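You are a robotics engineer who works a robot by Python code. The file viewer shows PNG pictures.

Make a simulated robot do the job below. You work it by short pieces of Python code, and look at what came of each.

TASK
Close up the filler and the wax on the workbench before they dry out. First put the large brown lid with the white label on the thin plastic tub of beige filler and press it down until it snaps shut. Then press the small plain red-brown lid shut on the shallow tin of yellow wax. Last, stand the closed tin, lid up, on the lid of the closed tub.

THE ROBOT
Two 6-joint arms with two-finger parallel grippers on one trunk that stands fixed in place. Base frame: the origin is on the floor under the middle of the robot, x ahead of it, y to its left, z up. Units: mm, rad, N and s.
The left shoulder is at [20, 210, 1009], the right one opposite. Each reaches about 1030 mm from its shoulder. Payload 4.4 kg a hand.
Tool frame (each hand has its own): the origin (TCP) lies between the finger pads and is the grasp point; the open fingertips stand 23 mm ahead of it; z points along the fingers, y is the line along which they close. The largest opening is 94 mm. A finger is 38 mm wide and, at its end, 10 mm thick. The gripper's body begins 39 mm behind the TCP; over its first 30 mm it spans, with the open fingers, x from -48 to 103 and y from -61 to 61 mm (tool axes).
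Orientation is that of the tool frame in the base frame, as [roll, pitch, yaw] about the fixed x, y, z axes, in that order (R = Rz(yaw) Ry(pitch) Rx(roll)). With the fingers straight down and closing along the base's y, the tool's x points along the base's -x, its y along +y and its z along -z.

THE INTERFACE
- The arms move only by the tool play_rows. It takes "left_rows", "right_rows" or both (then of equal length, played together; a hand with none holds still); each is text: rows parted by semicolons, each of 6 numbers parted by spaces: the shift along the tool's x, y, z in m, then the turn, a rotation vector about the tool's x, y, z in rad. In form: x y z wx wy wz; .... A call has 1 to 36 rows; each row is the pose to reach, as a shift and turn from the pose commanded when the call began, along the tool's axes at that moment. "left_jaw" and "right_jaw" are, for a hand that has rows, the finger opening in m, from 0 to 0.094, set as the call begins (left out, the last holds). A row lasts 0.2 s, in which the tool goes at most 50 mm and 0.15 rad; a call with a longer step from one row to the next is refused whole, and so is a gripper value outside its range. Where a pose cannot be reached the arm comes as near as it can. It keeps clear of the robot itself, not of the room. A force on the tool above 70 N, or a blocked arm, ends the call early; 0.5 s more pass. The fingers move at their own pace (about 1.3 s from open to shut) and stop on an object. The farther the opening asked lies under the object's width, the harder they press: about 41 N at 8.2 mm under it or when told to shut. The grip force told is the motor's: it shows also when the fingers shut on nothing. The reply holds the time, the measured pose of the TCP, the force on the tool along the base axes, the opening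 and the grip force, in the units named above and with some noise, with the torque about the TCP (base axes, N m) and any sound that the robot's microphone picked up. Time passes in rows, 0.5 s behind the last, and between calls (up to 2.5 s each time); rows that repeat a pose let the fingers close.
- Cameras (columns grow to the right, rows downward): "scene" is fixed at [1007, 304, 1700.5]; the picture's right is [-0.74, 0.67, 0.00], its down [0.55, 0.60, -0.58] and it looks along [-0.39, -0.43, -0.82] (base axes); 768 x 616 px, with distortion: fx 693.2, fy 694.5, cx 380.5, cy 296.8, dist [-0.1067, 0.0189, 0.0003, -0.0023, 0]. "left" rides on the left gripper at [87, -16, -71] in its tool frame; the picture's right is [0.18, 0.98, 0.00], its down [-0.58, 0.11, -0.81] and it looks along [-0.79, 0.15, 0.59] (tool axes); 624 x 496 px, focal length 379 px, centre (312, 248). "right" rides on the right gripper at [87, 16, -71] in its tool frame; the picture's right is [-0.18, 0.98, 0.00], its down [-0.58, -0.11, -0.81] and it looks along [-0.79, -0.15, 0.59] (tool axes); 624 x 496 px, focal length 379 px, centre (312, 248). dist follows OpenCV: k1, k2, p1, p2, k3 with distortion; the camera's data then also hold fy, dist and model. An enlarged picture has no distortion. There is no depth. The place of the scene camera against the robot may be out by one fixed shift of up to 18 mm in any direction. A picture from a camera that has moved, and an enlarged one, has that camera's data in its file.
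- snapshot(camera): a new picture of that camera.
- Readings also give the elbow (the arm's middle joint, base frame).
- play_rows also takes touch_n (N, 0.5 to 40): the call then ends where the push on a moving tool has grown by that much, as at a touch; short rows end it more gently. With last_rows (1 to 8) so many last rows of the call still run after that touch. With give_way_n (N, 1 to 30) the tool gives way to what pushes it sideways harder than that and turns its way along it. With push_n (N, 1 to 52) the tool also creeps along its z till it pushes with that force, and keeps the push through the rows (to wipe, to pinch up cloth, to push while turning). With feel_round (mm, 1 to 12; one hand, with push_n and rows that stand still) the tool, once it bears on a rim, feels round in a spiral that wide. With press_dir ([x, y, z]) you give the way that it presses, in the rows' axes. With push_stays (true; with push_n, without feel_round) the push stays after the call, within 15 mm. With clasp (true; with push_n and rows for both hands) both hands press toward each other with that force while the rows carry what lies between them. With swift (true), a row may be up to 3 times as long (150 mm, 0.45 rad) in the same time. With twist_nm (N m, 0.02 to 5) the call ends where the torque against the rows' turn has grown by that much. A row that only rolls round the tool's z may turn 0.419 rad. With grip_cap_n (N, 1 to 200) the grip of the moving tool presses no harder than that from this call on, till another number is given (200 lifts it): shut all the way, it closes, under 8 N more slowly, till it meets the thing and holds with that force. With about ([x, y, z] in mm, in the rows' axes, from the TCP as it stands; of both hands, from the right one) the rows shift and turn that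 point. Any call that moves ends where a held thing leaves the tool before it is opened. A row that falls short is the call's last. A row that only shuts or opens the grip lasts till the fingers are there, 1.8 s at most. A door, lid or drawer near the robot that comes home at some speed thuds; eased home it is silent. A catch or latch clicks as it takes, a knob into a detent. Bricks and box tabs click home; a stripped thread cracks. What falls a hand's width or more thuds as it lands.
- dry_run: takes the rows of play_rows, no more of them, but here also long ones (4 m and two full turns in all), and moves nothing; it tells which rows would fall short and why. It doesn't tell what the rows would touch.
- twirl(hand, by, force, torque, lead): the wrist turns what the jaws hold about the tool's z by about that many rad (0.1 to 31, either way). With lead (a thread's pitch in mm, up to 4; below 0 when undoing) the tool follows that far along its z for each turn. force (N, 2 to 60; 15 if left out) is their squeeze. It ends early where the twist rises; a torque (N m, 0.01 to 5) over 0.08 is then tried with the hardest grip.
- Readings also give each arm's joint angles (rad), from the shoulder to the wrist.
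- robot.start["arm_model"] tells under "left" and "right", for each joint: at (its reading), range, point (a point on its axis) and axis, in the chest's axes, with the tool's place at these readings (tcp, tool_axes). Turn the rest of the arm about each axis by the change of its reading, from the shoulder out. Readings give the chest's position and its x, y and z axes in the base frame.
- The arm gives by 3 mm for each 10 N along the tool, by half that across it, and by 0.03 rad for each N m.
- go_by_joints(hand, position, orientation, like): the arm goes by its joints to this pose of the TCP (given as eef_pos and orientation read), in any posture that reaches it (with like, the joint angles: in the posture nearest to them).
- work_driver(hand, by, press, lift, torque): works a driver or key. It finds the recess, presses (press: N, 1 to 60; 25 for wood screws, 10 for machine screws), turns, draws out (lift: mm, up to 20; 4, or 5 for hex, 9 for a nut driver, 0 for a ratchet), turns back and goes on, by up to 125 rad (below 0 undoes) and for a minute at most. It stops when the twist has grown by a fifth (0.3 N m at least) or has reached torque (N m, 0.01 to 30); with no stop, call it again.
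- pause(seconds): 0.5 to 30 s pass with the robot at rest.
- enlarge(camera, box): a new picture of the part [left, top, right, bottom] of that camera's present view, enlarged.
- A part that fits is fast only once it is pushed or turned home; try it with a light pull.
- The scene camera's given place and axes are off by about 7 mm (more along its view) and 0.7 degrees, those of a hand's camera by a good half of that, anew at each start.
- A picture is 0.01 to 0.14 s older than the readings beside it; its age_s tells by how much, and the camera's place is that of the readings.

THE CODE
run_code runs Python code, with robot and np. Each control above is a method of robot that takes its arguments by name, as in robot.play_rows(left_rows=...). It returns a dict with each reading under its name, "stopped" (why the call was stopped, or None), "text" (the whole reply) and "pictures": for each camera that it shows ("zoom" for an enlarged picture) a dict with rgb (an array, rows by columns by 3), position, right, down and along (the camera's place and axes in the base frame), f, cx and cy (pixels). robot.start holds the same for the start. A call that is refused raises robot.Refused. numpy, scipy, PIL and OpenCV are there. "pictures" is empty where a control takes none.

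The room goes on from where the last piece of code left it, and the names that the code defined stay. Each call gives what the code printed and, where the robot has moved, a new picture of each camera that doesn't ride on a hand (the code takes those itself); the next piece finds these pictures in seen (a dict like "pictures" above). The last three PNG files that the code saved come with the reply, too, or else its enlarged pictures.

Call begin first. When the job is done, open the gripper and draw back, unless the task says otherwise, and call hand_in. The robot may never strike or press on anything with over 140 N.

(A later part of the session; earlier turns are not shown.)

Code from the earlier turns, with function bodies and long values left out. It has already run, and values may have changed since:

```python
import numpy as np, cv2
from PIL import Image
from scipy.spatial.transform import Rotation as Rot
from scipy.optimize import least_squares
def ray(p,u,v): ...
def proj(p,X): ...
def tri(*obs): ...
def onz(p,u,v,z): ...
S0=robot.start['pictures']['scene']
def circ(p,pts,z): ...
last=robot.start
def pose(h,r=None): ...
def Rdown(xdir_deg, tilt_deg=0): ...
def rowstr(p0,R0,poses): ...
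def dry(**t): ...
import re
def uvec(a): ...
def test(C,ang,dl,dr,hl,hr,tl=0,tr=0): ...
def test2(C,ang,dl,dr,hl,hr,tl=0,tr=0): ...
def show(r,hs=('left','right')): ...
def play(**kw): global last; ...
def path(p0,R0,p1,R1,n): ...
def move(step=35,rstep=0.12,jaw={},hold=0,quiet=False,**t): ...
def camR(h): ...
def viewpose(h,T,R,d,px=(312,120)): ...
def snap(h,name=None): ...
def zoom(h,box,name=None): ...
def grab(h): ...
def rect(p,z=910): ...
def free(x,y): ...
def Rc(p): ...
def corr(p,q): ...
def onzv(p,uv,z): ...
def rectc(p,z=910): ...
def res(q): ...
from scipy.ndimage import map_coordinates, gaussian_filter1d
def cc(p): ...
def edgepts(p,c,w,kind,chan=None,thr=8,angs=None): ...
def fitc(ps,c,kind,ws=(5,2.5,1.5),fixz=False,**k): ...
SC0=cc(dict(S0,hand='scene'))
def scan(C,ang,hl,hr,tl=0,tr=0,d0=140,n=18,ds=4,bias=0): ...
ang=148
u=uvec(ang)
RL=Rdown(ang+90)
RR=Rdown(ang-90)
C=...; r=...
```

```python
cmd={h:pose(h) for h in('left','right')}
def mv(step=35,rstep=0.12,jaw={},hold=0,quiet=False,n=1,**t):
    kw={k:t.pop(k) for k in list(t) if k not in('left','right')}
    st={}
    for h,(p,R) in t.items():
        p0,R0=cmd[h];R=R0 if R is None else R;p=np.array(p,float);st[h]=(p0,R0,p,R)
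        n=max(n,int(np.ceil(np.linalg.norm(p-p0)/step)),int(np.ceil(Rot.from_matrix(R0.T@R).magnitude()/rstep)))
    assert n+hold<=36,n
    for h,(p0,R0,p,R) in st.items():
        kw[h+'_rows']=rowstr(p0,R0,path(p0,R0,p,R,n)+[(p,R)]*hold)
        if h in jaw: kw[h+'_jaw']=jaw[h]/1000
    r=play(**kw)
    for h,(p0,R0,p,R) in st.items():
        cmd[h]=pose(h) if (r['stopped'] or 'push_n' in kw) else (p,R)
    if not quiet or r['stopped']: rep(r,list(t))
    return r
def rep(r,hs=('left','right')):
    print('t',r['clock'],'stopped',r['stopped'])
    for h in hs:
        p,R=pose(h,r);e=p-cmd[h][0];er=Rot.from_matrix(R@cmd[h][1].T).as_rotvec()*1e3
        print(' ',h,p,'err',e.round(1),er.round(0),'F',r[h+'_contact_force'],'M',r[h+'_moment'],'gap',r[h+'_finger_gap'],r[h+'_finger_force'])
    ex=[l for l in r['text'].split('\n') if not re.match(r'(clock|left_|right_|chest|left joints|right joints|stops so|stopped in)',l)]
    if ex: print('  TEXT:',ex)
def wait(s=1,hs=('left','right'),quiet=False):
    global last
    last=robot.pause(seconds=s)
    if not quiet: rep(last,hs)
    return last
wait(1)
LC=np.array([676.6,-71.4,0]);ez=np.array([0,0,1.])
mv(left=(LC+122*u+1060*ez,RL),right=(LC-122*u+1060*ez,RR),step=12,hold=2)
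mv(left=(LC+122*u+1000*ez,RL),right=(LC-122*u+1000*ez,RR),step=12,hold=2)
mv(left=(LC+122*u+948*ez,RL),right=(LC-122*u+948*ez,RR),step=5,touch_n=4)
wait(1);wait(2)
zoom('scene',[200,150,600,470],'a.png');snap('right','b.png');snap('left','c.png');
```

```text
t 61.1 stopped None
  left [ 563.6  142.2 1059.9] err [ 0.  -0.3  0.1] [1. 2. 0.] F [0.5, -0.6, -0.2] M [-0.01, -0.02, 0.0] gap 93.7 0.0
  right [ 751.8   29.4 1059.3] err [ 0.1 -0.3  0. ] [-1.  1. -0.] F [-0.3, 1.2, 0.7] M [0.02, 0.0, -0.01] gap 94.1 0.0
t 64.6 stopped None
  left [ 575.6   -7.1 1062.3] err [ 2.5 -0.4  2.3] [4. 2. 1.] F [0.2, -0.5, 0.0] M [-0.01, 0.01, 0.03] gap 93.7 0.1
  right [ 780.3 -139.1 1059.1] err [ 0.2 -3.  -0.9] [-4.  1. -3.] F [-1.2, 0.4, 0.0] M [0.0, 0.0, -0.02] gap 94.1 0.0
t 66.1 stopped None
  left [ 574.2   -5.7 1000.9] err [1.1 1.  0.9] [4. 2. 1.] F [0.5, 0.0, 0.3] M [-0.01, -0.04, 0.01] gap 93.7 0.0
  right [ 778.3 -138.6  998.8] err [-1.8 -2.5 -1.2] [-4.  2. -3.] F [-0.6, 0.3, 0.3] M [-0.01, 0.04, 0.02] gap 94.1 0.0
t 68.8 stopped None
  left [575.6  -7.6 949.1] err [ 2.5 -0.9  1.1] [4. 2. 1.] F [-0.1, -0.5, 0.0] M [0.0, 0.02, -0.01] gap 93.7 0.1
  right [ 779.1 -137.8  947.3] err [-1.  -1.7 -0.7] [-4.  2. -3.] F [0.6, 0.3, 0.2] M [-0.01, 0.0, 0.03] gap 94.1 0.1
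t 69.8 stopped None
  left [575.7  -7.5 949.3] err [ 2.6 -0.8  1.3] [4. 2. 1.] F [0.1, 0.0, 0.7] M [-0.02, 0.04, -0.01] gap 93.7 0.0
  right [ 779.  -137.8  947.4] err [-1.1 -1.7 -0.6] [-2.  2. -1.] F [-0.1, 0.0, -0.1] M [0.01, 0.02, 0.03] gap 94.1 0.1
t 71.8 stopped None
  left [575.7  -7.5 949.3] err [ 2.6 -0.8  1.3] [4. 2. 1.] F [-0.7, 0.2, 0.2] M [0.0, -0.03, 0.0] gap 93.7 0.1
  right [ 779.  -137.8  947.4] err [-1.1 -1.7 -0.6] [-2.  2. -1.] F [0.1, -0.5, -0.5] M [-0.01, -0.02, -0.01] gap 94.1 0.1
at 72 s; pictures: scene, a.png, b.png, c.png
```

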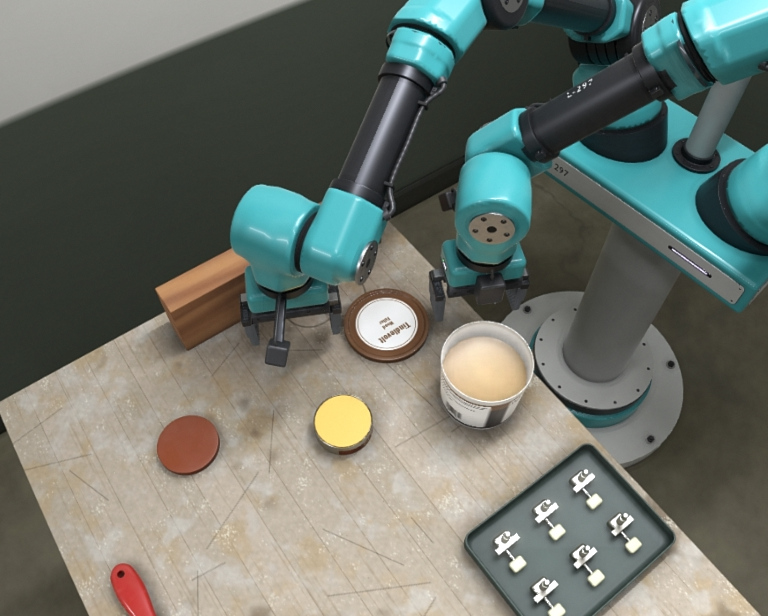

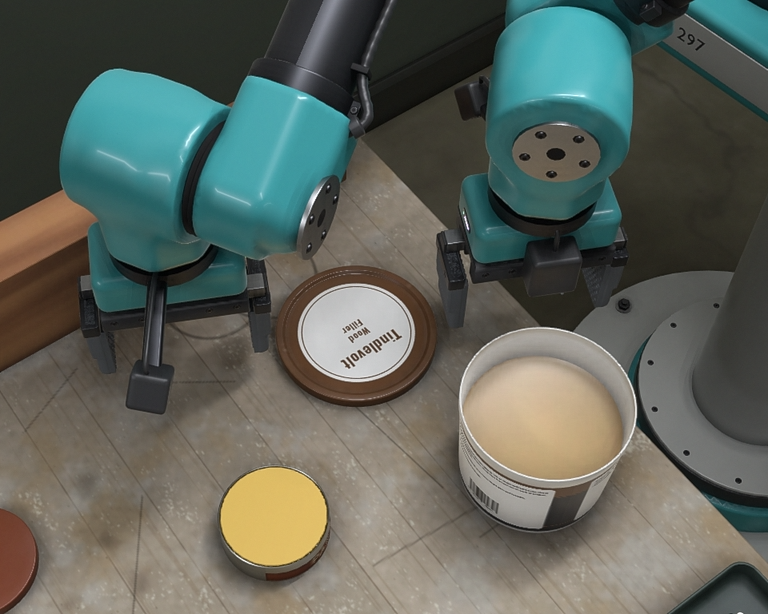

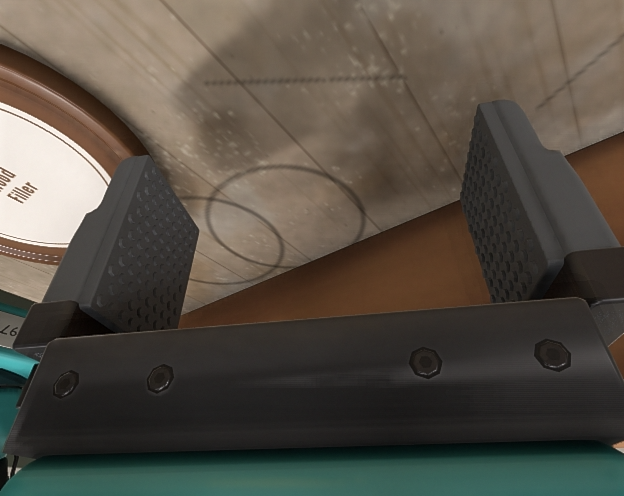

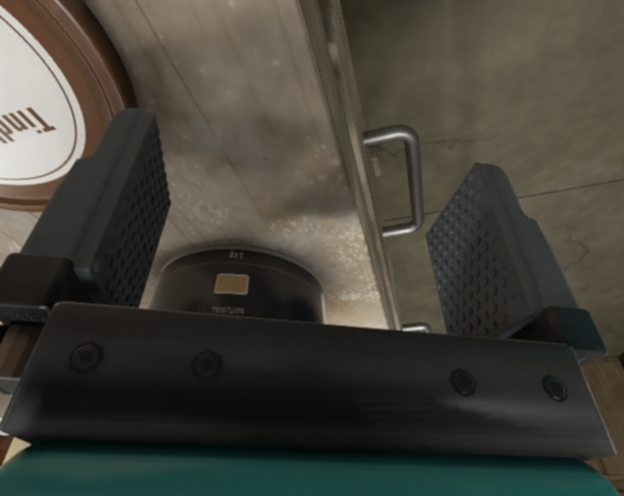

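```python
def rel(h,d): return (cmd[h][0]+np.array(d,float),cmd[h][1])
TZ={}
for h in('left','right'):
    mv(**{h:rel(h,[0,0,-18])},step=4,touch_n=3,quiet=True)
    r=mv(**{h:rel(h,[0,0,-12])},step=.8,touch_n=2)
    wait(.6,[h]);TZ[h]=pose(h)[0][2]
    mv(**{h:rel(h,[0,0,4])},step=2,hold=2)
print(TZ)
```

```text
t 76.0 stopped stopped in row 12 (left hand): the force on the tool changed by as much as was asked; the commanded pose now lies on the row's line, as far along as the tool got
  left [575.6  -5.4 922.1] err [0. 0. 0.] [0. 0. 0.] F [0.0, -0.7, -0.3] M [-0.02, -0.03, -0.01] gap 93.7 0.0
t 76.6 stopped None
  left [575.6  -5.4 922.1] err [0. 0. 0.] [1. 2. 0.] F [-0.2, 0.8, -1.0] M [0.02, -0.02, -0.04] gap 93.7 0.0
t 77.5 stopped None
  left [576.2  -6.2 926.8] err [ 0.6 -0.8  0.7] [0. 0. 0.] F [-0.3, -0.9, 0.7] M [0.0, 0.02, -0.01] gap 93.7 0.1
t 81.8 stopped stopped in row 12 (right hand): the force on the tool changed by as much as was asked; the commanded pose now lies on the row's line, as far along as the tool got
  right [ 779.4 -137.4  923.3] err [0. 0. 0.] [0. 0. 0.] F [-0.9, 0.2, 0.6] M [0.01, 0.01, 0.01] gap 94.1 0.1
t 82.3 stopped None
  right [ 779.4 -137.3  923.3] err [0.  0.1 0. ] [-1. -1.  3.] F [-0.7, -0.1, -0.5] M [-0.02, -0.01, 0.0] gap 94.1 0.1
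t 83.2 stopped None
  right [ 779.  -138.2  926.4] err [-0.4 -0.8 -0.9] [-1. -1.  3.] F [-0.4, 0.8, -1.0] M [-0.01, -0.02, 0.02] gap 94.1 0.0
{'left': np.float64(922.1), 'right': np.float64(923.3)}
at 83 s; pictures: scene
```

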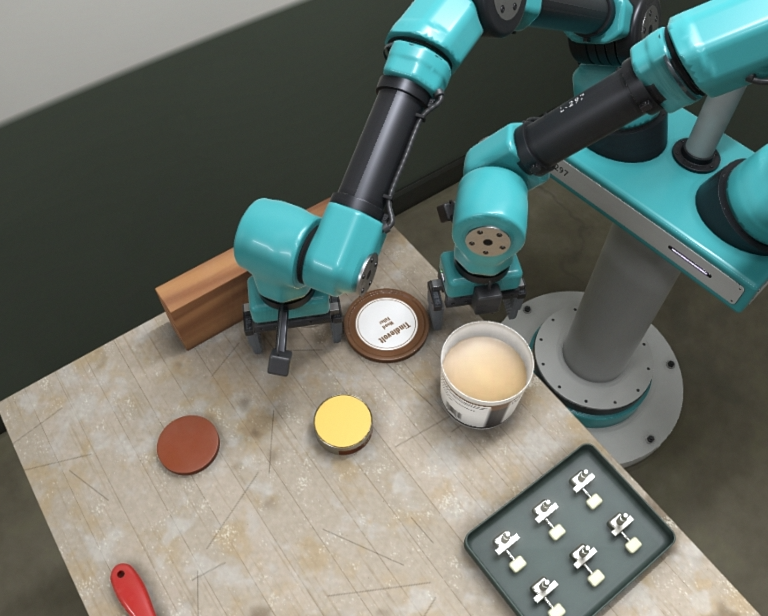

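```python
def settle(tol=.6,it=3,rot=True,**t):
    for i in range(it):
        d={}
        for h,(p,R) in t.items():
            pm,Rm=pose(h);e=np.array(p)-pm;er=Rot.from_matrix(R@Rm.T).as_rotvec()
            if np.abs(e).max()>tol or (rot and np.linalg.norm(er)>.005):
                d[h]=(cmd[h][0]+e*.8,(Rot.from_rotvec(er*.7).as_matrix()@cmd[h][1]) if rot else cmd[h][1])
        if not d: break
        mv(**d,hold=2,quiet=True)
    for h,(p,R) in t.items():
        pm,Rm=pose(h);print('settled',h,pm,(pm-p).round(1),(Rot.from_matrix(Rm@R.T).as_rotvec()*1e3).round(0))
tl=(LC+117.5*u+923.6*ez,RL);tr=(LC-117.5*u+924.5*ez,RR)
mv(left=(tl[0]+1.5*ez,RL),right=(tr[0]+1.5*ez,RR),step=2,hold=2)
settle(left=tl,right=tr)
zoom('scene',[316,265,456,385],'a.png')
def clasp(d,n,F=8,hold=0,**kw):
    k={}
    for h in('left','right'):
        p0,R0=cmd[h];R0=pose(h)[1];k[h+'_rows']=rowstr(p0,R0,path(p0,R0,p0+np.array(d,float),R0,n)+[(p0+np.array(d,float),R0)]*hold)
    pr,Rr=pose('right');mid=(pose('left')[0]+pr)/2
    r=play(clasp=True,push_n=F,about=[float(v) for v in Rr.T@(mid-pr)],**k,**kw)
    for h in('left','right'): cmd[h]=pose(h)
    rep(r);print('  dist',np.linalg.norm(cmd['left'][0]-cmd['right'][0]).round(1),'mid',((cmd['left'][0]+cmd['right'][0])/2).round(1));return r
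clasp([0,0,0],8)
wait(1)
zoom('scene',[316,265,456,385],'b.png');snap('right','c.png');
```

```text
t 84.4 stopped None
  left [576.5 -11.2 927. ] err [-0.5 -2.1  1.9] [4. 2. 1.] F [0.7, -0.4, 0.3] M [0.01, 0.01, 0.0] gap 93.7 0.1
  right [ 774.6 -132.5  927. ] err [-1.6  1.2  1. ] [-2.  2. -1.] F [-0.4, 0.3, -0.3] M [-0.02, 0.0, -0.01] gap 94.1 0.1
settled left [576.5  -8.9 924.5] [-0.5  0.2  0.9] [-3.  6.  1.]
settled right [ 776.7 -133.7  923.4] [ 0.5 -0.  -1.1] [ 0. -3.  3.]
t 88.4 stopped None
  left [577.7 -11.2 923.9] err [0. 0. 0.] [0. 0. 0.] F [-6.6, 3.6, 1.2] M [0.05, 0.11, -0.06] gap 92.5 0.0
  right [ 776.1 -131.9  924.1] err [0. 0. 0.] [0. 0. 0.] F [6.7, -3.3, 0.1] M [-0.06, -0.12, -0.02] gap 93.1 0.1
  dist 232.2 mid [676.9 -71.6 924. ]
t 89.4 stopped None
  left [577.7 -11.2 923.9] err [0. 0. 0.] [0. 0. 0.] F [-6.7, 4.1, 0.8] M [0.03, 0.06, -0.06] gap 92.5 0.0
  right [ 776.1 -131.9  924.1] err [0. 0. 0.] [-2.  1. -0.] F [7.2, -3.7, 1.1] M [-0.06, -0.13, -0.05] gap 93.1 0.1
at 89 s; pictures: scene, a.png, b.png, c.png
```

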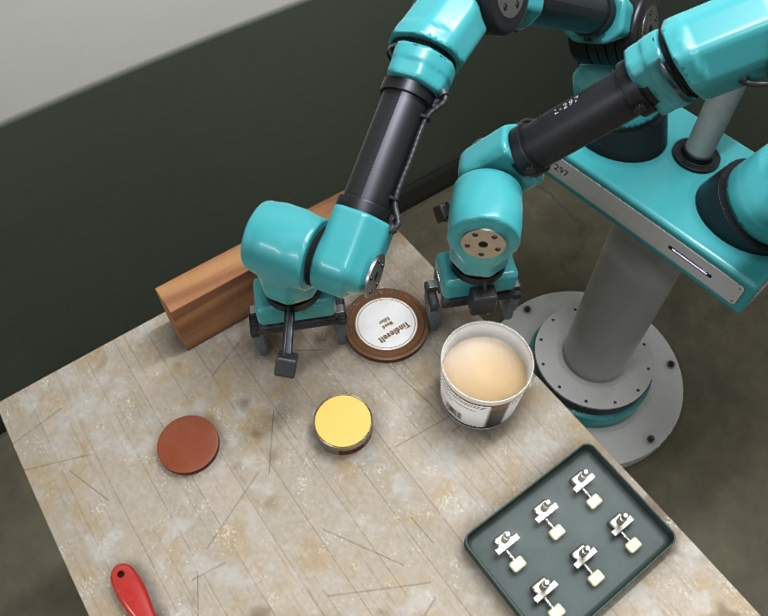

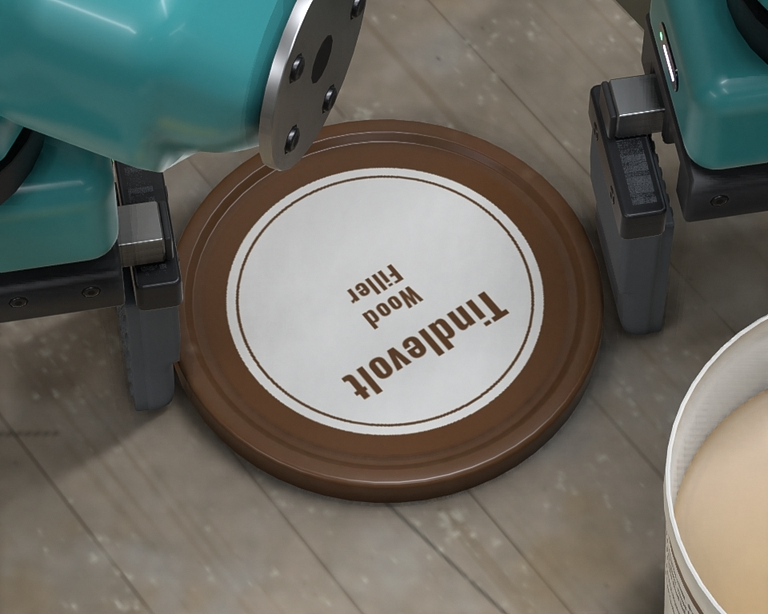

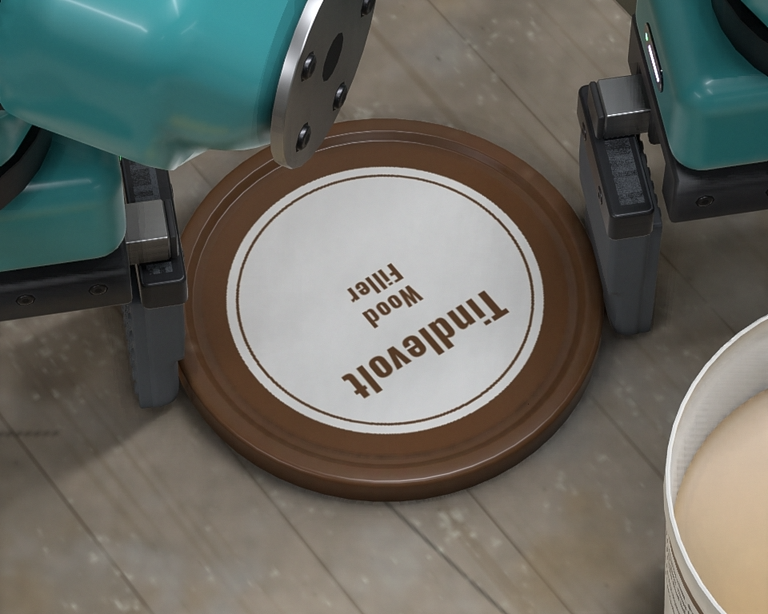

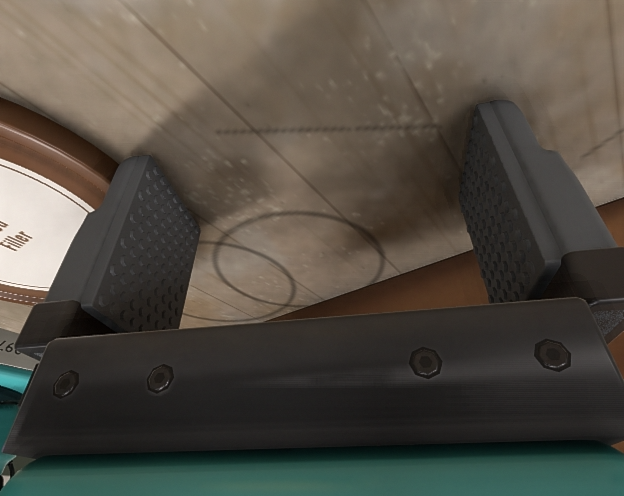

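```python
def frame(c):
    n=np.array([c[3],c[4],1.]);n/=np.linalg.norm(n);a=np.cross([0,1,0],n);a/=np.linalg.norm(a);return a,np.cross(n,a),n
def edge3(p,c,r,w,kind,chan=None,thr=8):
    img=p['rgb'].astype(float);g=img.mean(2) if chan is None else img@np.array(chan,float)
    a_,b_,n=frame(c);out=[];s=np.arange(-w,w+.01,.05)
    for a in np.radians(np.arange(0,360,3)):
        P=np.array(c[:3])+np.outer(r+s,a_*np.cos(a)+b_*np.sin(a))
        if ((P-p['position'])@p['along']).min()<10: continue
        uv=proj(p,P)-.5
        if uv.min()<2 or uv[:,0].max()>g.shape[1]-3 or uv[:,1].max()>g.shape[0]-3: continue
        pr=map_coordinates(g,[uv[:,1],uv[:,0]],order=1)
        f=gaussian_filter1d(pr,5,order=1,mode='nearest')*20*(-1 if kind=='fall' else 1)
        i=f.argmax()
        if f[i]>thr and 2<i<len(s)-3: out.append(uv[i]+.5)
    return np.array(out)
def fit3(ps,c,r,kind='fall',chan=[-1,0,2],thr=40,ws=(4,2,1,1),prior=None):
    c=np.array(c,float)
    for w in ws:
        E=[(p,edge3(p,c,r,w,kind,chan,thr)) for p in ps];E=[e for e in E if len(e[1])>8]
        def f(c):
            a_,b_,n=frame(c);o=[]
            for p,uv in E:
                d=np.c_[(uv[:,0]-p['cx'])/p['f'],(uv[:,1]-p['cy'])/p['f'],np.ones(len(uv))]@Rc(p).T
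                P=p['position']+d*(((c[:3]-p['position'])@n)/(d@n))[:,None]
                o.append(np.linalg.norm(P-c[:3],axis=1)-r)
            if prior is not None: o.append([(c[2]-prior)*1.])
            return np.concatenate(o)
        s=least_squares(f,c,loss='cauchy',f_scale=.15,x_scale=[1,1,1,.01,.01]);c=s.x
    print('circle',c[:3].round(2),'tilt deg',np.degrees(c[3:]).round(2),[len(e[1]) for e in E],'med',np.median(np.abs(s.fun)).round(2));return c
def szoom(P,half=70,name=None):
    uv=proj(SC0,P)[0];b=[int(uv[0]-half),int(uv[1]-half*.8),int(uv[0]+half),int(uv[1]+half*.8)]
    return cc(zoom('scene',b,name))
def lidlook(guess,hands=('right','left'),prior=None):
    ps=[szoom(guess[:3],70,'a.png')]+[cc(snap(h)) for h in hands]
    if hands: Image.fromarray(np.hstack([p['rgb'] for p in ps[1:]])).save('b.png')
    c1=fit3(ps[:1],guess,42.29,prior=guess[2]);return fit3(ps,c1,42.29,prior=prior)
c0=lidlook([676.6,-71.4,907.9,0,0])
clasp([0,0,12],6,hold=2)
wait(1)
c1=lidlook([676.6,-71.4,919.9,0,0])
```

```text
circle [675.65 -73.14 905.18] tilt deg [0.06 0.03] [120] med 0.0
circle [677.19 -71.46 908.75] tilt deg [-0.42 -0.23] [120, 15, 18] med 0.05
t 91.2 stopped None
  left [578.4 -10.9 934.8] err [0. 0. 0.] [0. 0. 0.] F [-6.9, 3.5, 0.2] M [0.1, 0.1, -0.06] gap 92.5 0.0
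  right [ 774.1 -131.4  935.6] err [0. 0. 0.] [0. 0. 0.] F [7.3, -4.2, 0.1] M [-0.07, -0.14, -0.04] gap 93.1 0.0
  dist 229.8 mid [676.2 -71.2 935.2]
t 92.2 stopped None
  left [578.4 -10.9 934.8] err [0. 0. 0.] [0. 0. 0.] F [-6.9, 4.8, 0.9] M [0.06, 0.12, -0.02] gap 92.5 0.0
  right [ 774.1 -131.4  935.6] err [0. 0. 0.] [0. 0. 0.] F [6.5, -3.8, 0.2] M [-0.05, -0.19, -0.02] gap 93.1 0.0
circle [676.03 -73.05 917.11] tilt deg [-0.21  0.14] [120] med 0.0
circle [677.41 -71.54 920.29] tilt deg [-0.68 -0.06] [120, 21, 18] med 0.06
at 92 s; pictures: scene, a.png, b.png
```

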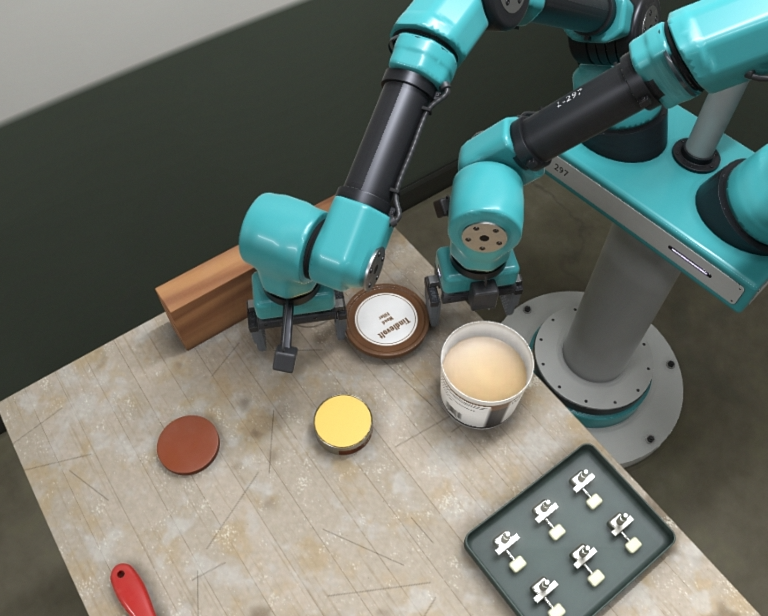

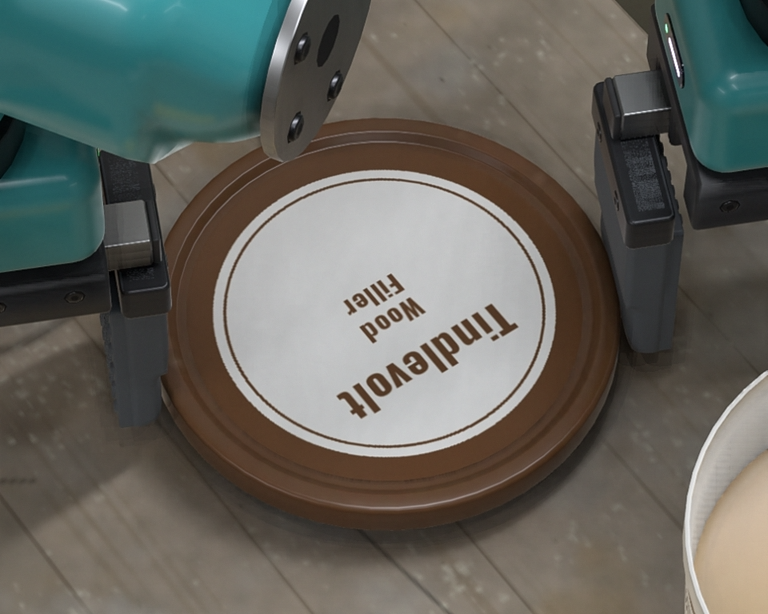

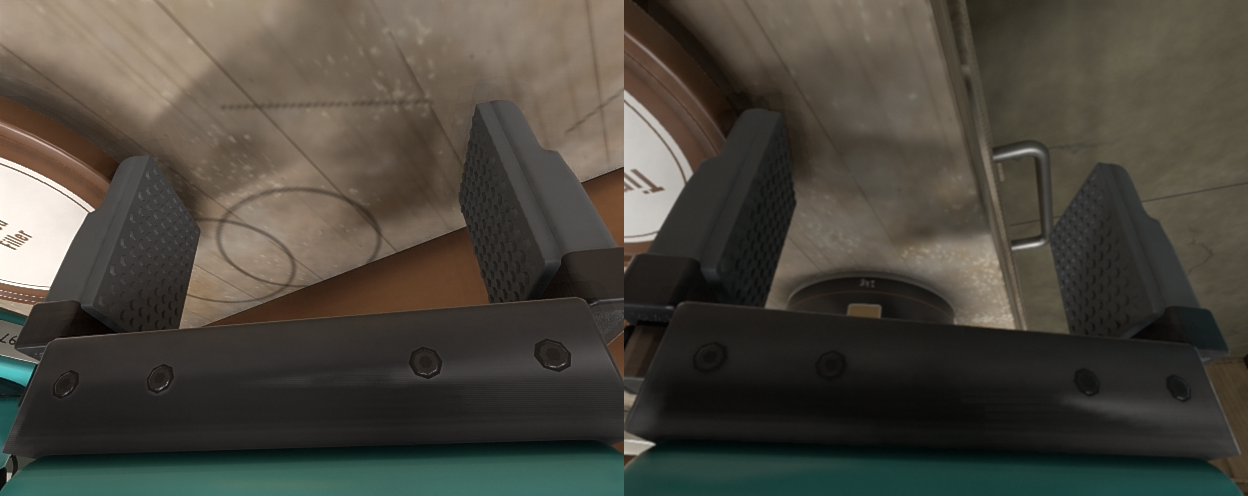

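```python
clasp([0,0,95],24,hold=2)
def lidscene(guess,name='a.png'):
    p=szoom(guess[:3],70,name);return fit3([p],guess,42.16,ws=(5,3,1.5,1))
c=lidscene([677,-71.5,1015,0,0])
assert abs(c[2]-1015)<5 and np.abs(c[3:]).max()<.05
clasp([657.95-c[0],85.15-c[1],0],32,hold=3)
wait(1)
c=lidscene([658,85,1015,0,0])
c2=lidlook(c)
```

```text
t 97.6 stopped None
  left [ 577.6  -11.2 1030.2] err [0. 0. 0.] [0. 0. 0.] F [-8.6, 4.6, -0.1] M [0.09, 0.18, -0.04] gap 92.9 0.1
  right [ 774.3 -133.3 1031.9] err [0. 0. 0.] [0. 0. 0.] F [8.4, -5.0, -0.3] M [-0.1, -0.13, -0.02] gap 93.0 0.0
  dist 231.5 mid [ 676.   -72.2 1031.1]
circle [ 676.31  -72.11 1014.62] tilt deg [-0.11  0.16] [120] med 0.0
t 104.9 stopped None
  left [ 559.5  146.  1029.5] err [0. 0. 0.] [0. 0. 0.] F [-6.4, 4.1, 0.2] M [0.07, 0.14, -0.06] gap 92.7 0.1
  right [ 757.6   25.5 1031.7] err [0. 0. 0.] [0. 0. 0.] F [6.2, -3.4, -0.3] M [-0.03, -0.16, 0.0] gap 93.2 0.0
  dist 231.9 mid [ 658.6   85.8 1030.6]
t 105.9 stopped None
  left [ 560.9  146.8 1030.9] err [1.4 0.8 1.4] [0. 0. 0.] F [-6.3, 2.8, -0.4] M [0.05, 0.1, -0.02] gap 92.8 0.1
  right [ 757.4   25.6 1031.6] err [-0.2  0.1 -0.1] [ 1.  1. -0.] F [5.9, -3.4, -0.5] M [-0.06, -0.12, -0.03] gap 93.4 0.0
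circle [ 658.96   86.56 1015.58] tilt deg [-0.62  0.32] [120] med 0.0
circle [ 657.89   85.92 1013.57] tilt deg [-0.63  0.31] [120] med 0.0
circle [ 659.21   86.61 1015.96] tilt deg [-0.63 -0.06] [120, 22, 18] med 0.1
at 106 s; pictures: scene, a.png, b.png
```

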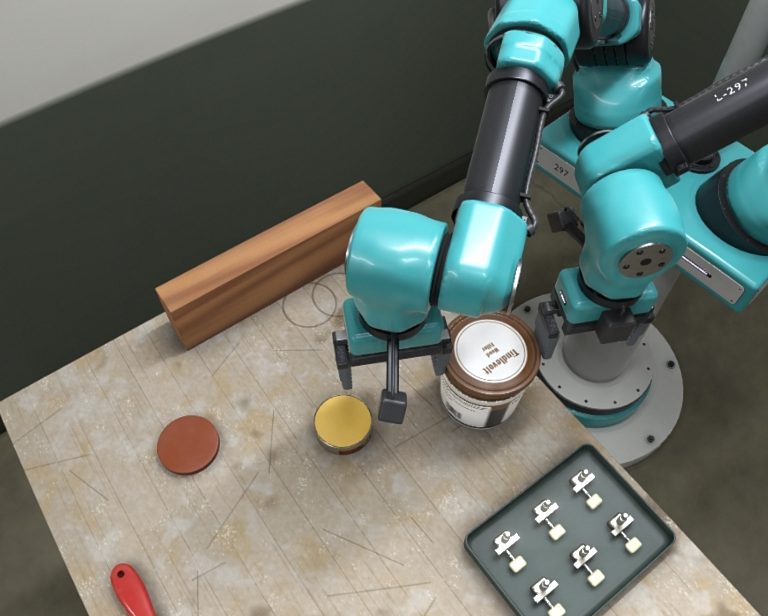

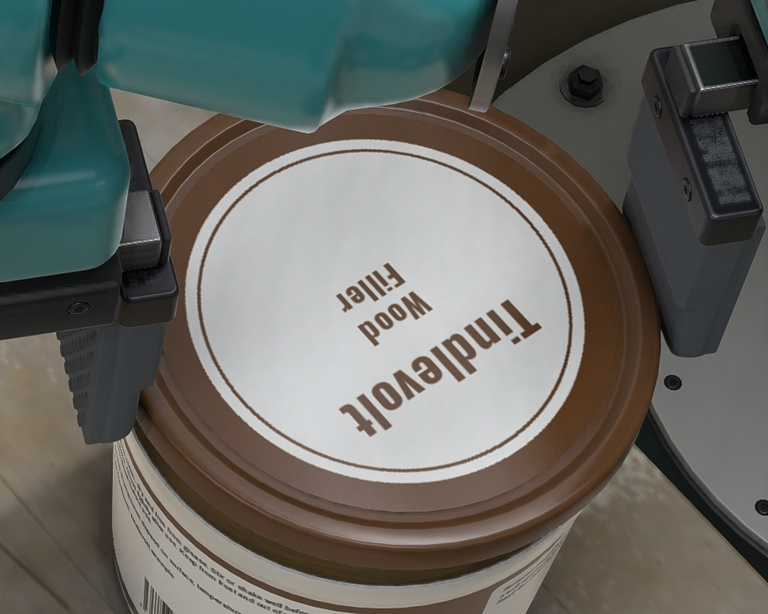

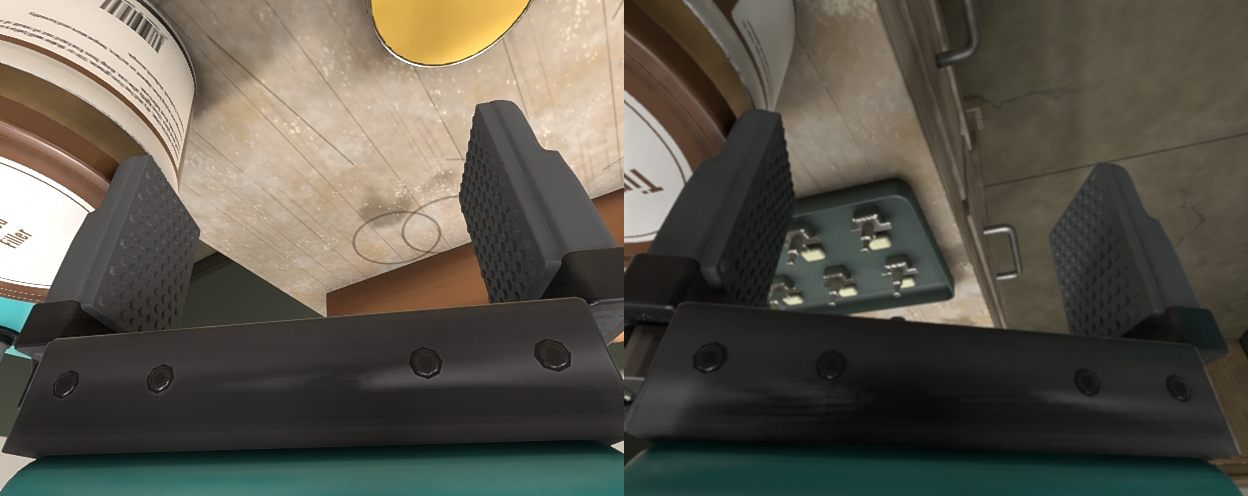

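```python
TC=np.array([657.95,85.15])
clasp([*(TC-c[:2]),-15],8,hold=3)
c=lidscene([658,85,1000.5,0,0])
for i in range(3):
    e=TC-c[:2]
    if np.linalg.norm(e)<.5: break
    clasp([*e*.8,0],2,hold=2)
    c=lidscene(c)
c2=lidlook(c)
```

```text
t 108.2 stopped None
  left [ 559.5  145.3 1013.9] err [0. 0. 0.] [0. 0. 0.] F [-6.6, 4.1, -0.9] M [0.05, 0.12, -0.03] gap 92.8 0.0
  right [ 756.5   23.9 1017.9] err [0. 0. 0.] [0. 0. 0.] F [7.0, -3.5, 0.1] M [-0.08, -0.16, -0.05] gap 93.1 0.0
  dist 231.4 mid [ 658.    84.6 1015.9]
circle [ 657.75   85.05 1000.27] tilt deg [-0.86  0.43] [120] med 0.0
circle [656.67  84.4  998.2 ] tilt deg [-0.87  0.43] [120] med 0.0
circle [ 658.21   85.34 1001.24] tilt deg [-1.45  0.29] [120, 16, 17] med 0.1
at 108 s; pictures: scene, a.png, b.png
```

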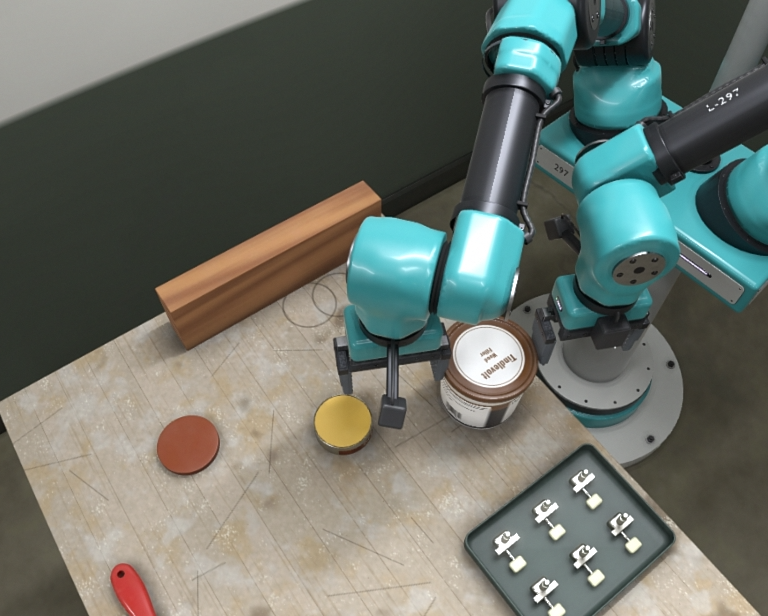

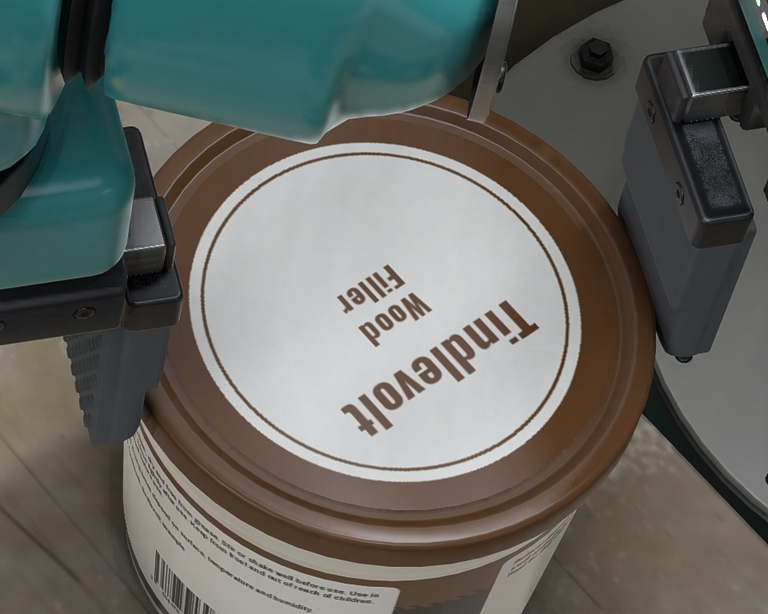

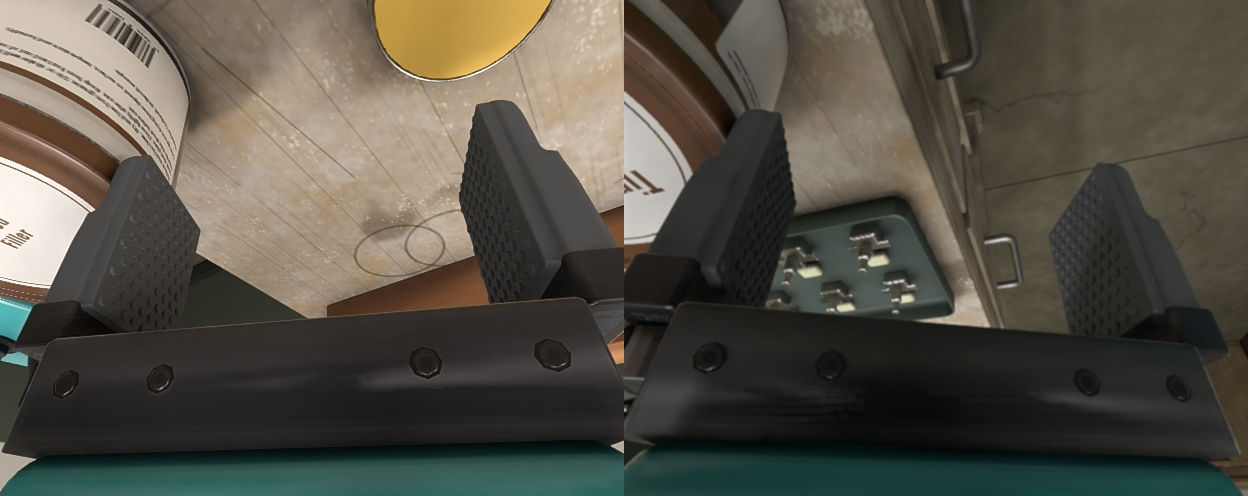

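```python
def clasp2(dl,dr,n,F=8,hold=0,**kw):
    k={}
    for h,d in(('left',dl),('right',dr)):
        p0,R0=pose(h);k[h+'_rows']=rowstr(p0,R0,path(p0,R0,p0+np.array(d,float),R0,n)+[(p0+np.array(d,float),R0)]*hold)
    pr,Rr=pose('right');mid=(pose('left')[0]+pr)/2
    r=play(clasp=True,push_n=F,about=[float(v) for v in Rr.T@(mid-pr)],**k,**kw)
    for h in('left','right'): cmd[h]=pose(h)
    rep(r);return r
try:
    clasp2([0,0,-.5],[0,0,-2],2,hold=3)
except robot.Refused as e:
    print('refused',e)
c=lidscene(c)
for i in range(5):
    r=clasp([0,0,-1.5],2,hold=3);c=lidscene(c)
    if r['left_contact_force'][2]+r['right_contact_force'][2]>2.5: break
Image.fromarray(np.hstack([snap(h)['rgb'] for h in('right','left')])).save('b.png')
```

```text
t 109.4 stopped None
  left [ 559.3  145.2 1013.5] err [0. 0. 0.] [0. 0. 0.] F [-6.1, 4.4, -0.1] M [0.05, 0.1, -0.03] gap 92.8 0.0
  right [ 755.6   24.7 1016.1] err [0. 0. 0.] [0. 0. 0.] F [6.6, -5.0, -0.6] M [-0.09, -0.16, -0.03] gap 93.1 0.0
circle [657.58  84.98 999.04] tilt deg [-0.22  0.03] [120] med 0.0
t 110.6 stopped None
  left [ 559.7  145.6 1013.9] err [0. 0. 0.] [0. 0. 0.] F [-5.4, 3.2, 0.6] M [0.07, 0.11, -0.06] gap 92.8 0.0
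  right [ 755.4   25.  1012.9] err [0. 0. 0.] [0. 0. 0.] F [6.6, -3.6, -0.5] M [-0.07, -0.16, -0.04] gap 93.1 0.0
  dist 229.9 mid [ 657.6   85.3 1013.4]
circle [657.63  84.9  997.44] tilt deg [-0.28  0.05] [120] med 0.0
t 111.8 stopped None
  left [ 559.7  146.4 1011.2] err [0. 0. 0.] [0. 0. 0.] F [-6.8, 3.8, -0.3] M [0.1, 0.13, -0.09] gap 92.8 0.1
  right [ 754.9   24.7 1013.2] err [0. 0. 0.] [0. 0. 0.] F [6.9, -2.9, 0.0] M [-0.04, -0.14, -0.08] gap 93.1 0.0
  dist 230.0 mid [ 657.3   85.6 1012.2]
circle [657.39  84.96 995.82] tilt deg [-0.27  0.05] [120] med 0.0
t 113.1 stopped None
  left [ 559.   144.9 1010.2] err [0. 0. 0.] [0. 0. 0.] F [-6.6, 4.7, -0.1] M [0.08, 0.14, -0.04] gap 92.8 0.1
  right [ 754.5   24.9 1010.6] err [0. 0. 0.] [0. 0. 0.] F [6.6, -3.7, -0.2] M [-0.06, -0.15, -0.07] gap 93.1 0.0
  dist 229.4 mid [ 656.8   84.9 1010.4]
circle [657.31  84.88 994.55] tilt deg [-0.32  0.08] [120] med 0.0
t 114.3 stopped None
  left [ 558.8  144.  1007.7] err [0. 0. 0.] [0. 0. 0.] F [-6.1, 3.4, -1.4] M [0.09, 0.12, -0.08] gap 92.8 0.1
  right [ 755.5   22.8 1009. ] err [0. 0. 0.] [0. 0. 0.] F [5.3, -3.4, 1.0] M [-0.06, -0.13, 0.0] gap 93.1 0.1
  dist 231.0 mid [ 657.2   83.4 1008.4]
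circle [657.48  84.78 992.84] tilt deg [-0.11 -0.02] [120] med 0.0
t 115.5 stopped None
  left [ 559.5  144.5 1006.9] err [0. 0. 0.] [0. 0. 0.] F [-7.2, 4.2, 0.7] M [0.08, 0.12, -0.1] gap 92.8 0.1
  right [ 756.2   23.9 1008.7] err [0. 0. 0.] [0. 0. 0.] F [7.3, -3.5, 0.0] M [-0.05, -0.14, -0.04] gap 93.1 0.1
  dist 230.7 mid [ 657.8   84.2 1007.8]
circle [657.57  84.75 991.92] tilt deg [-0.35  0.09] [120] med 0.01
at 116 s; pictures: scene, a.png, b.png
```

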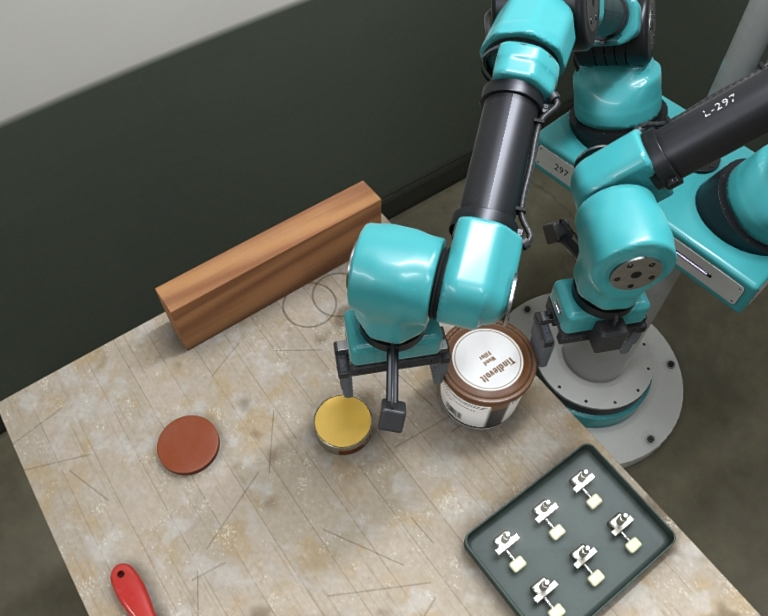

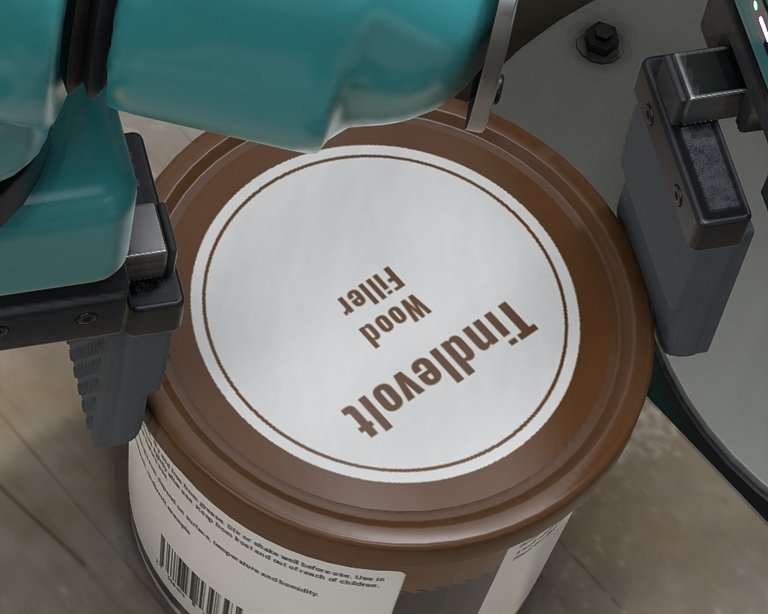

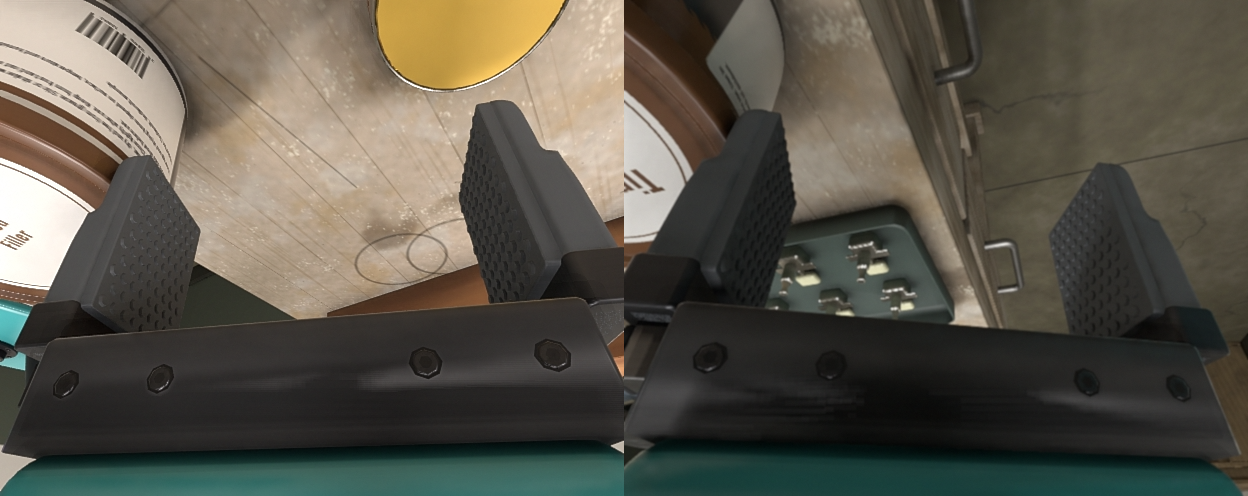

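```python
for i in range(3):
    r=clasp([0.1,0.1,-.8],2,hold=4);c=lidscene(c)
    if r['left_contact_force'][2]+r['right_contact_force'][2]>2.0: break
```

```text
t 116.9 stopped None
  left [ 559.9  145.  1006.6] err [0. 0. 0.] [0. 0. 0.] F [-7.2, 4.5, 2.5] M [-0.01, 0.02, -0.03] gap 92.7 0.0
  right [ 756.1   23.8 1008. ] err [0. 0. 0.] [0. 0. 0.] F [6.8, -4.2, 1.2] M [-0.06, -0.09, -0.03] gap 93.0 0.0
  dist 230.6 mid [ 658.    84.4 1007.3]
circle [657.83  85.02 991.56] tilt deg [-0.02 -0.08] [120] med 0.0
at 117 s; pictures: scene, a.png
```

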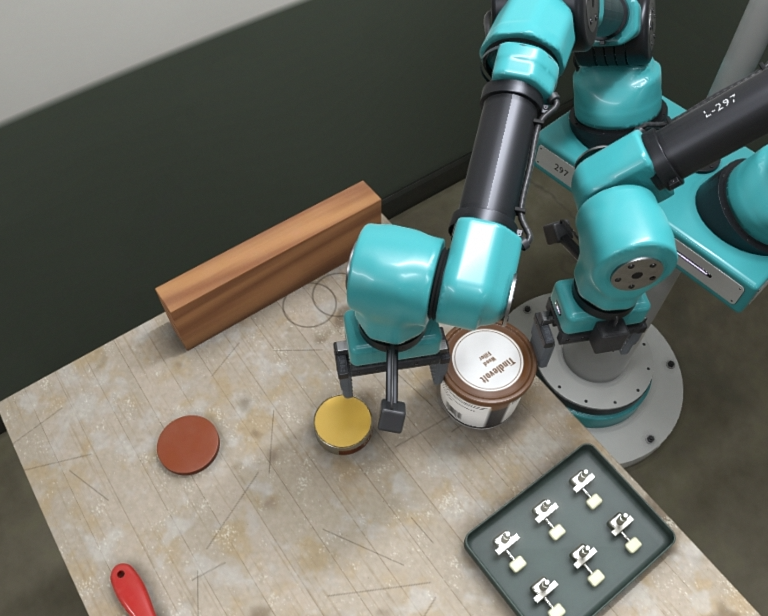

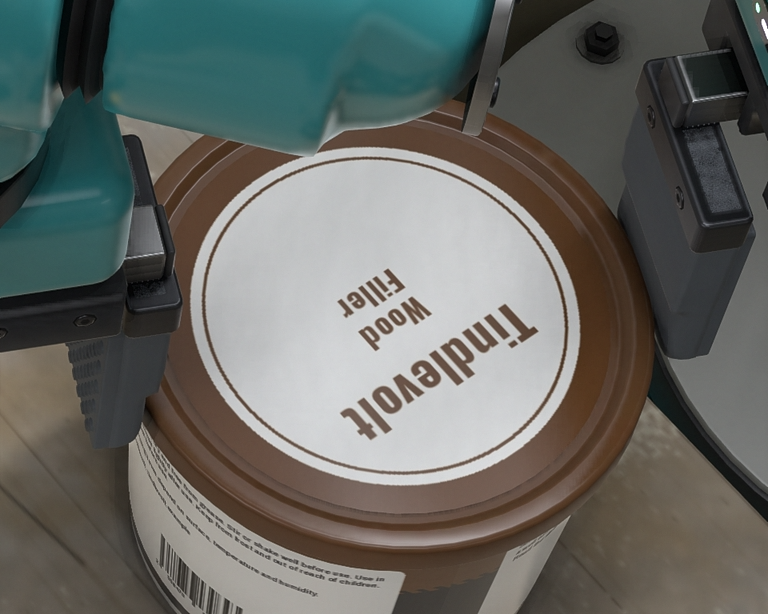

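```python
mv(left=rel('left',[0,0,0]),right=rel('right',[0,0,0]),jaw=dict(left=76,right=76),hold=4)
mv(left=rel('left',10*u+70*ez),right=rel('right',-10*u+70*ez),step=12)
c=lidscene([658,85,991.5,0,0])
mv(right=([740,-220,1130],Rdown(130)),quiet=True)
mv(right=([640,-300,1150],Rdown(180)),quiet=True)
mv(left=([*TC,1060],Rdown(180)),jaw=dict(left=80),hold=3)
snap('left','b.png');
```

```text
t 118.7 stopped None
  left [ 561.2  145.1 1005.5] err [ 1.3  0.1 -1.1] [0. 0. 0.] F [0.2, 0.0, 0.7] M [0.02, 0.0, 0.01] gap 75.7 0.1
  right [ 753.3   25.5 1006.7] err [-2.8  1.7 -1.3] [-1. -2.  0.] F [0.0, 0.7, 0.5] M [-0.03, -0.01, 0.02] gap 76.1 0.0
  TEXT: ['heard: snap']
t 120.4 stopped None
  left [ 551.3  150.8 1077. ] err [-0.1  0.5  0.4] [0. 0. 0.] F [-0.1, 0.3, -0.6] M [0.02, 0.01, 0.0] gap 75.7 0.0
  right [ 762.1   20.6 1076.2] err [-2.5  2.1 -1.8] [-1. -2.  0.] F [0.2, 0.5, 0.5] M [-0.01, 0.01, 0.0] gap 76.1 0.0
circle [656.7   85.84 991.64] tilt deg [-0.01 -0.07] [120] med 0.0
t 127.5 stopped None
  left [ 659.6   85.3 1060.7] err [1.6 0.1 0.7] [ 1. -3. -5.] F [0.2, -0.2, 0.5] M [-0.02, 0.0, 0.04] gap 79.5 0.1
at 128 s; pictures: scene, a.png, b.png
```

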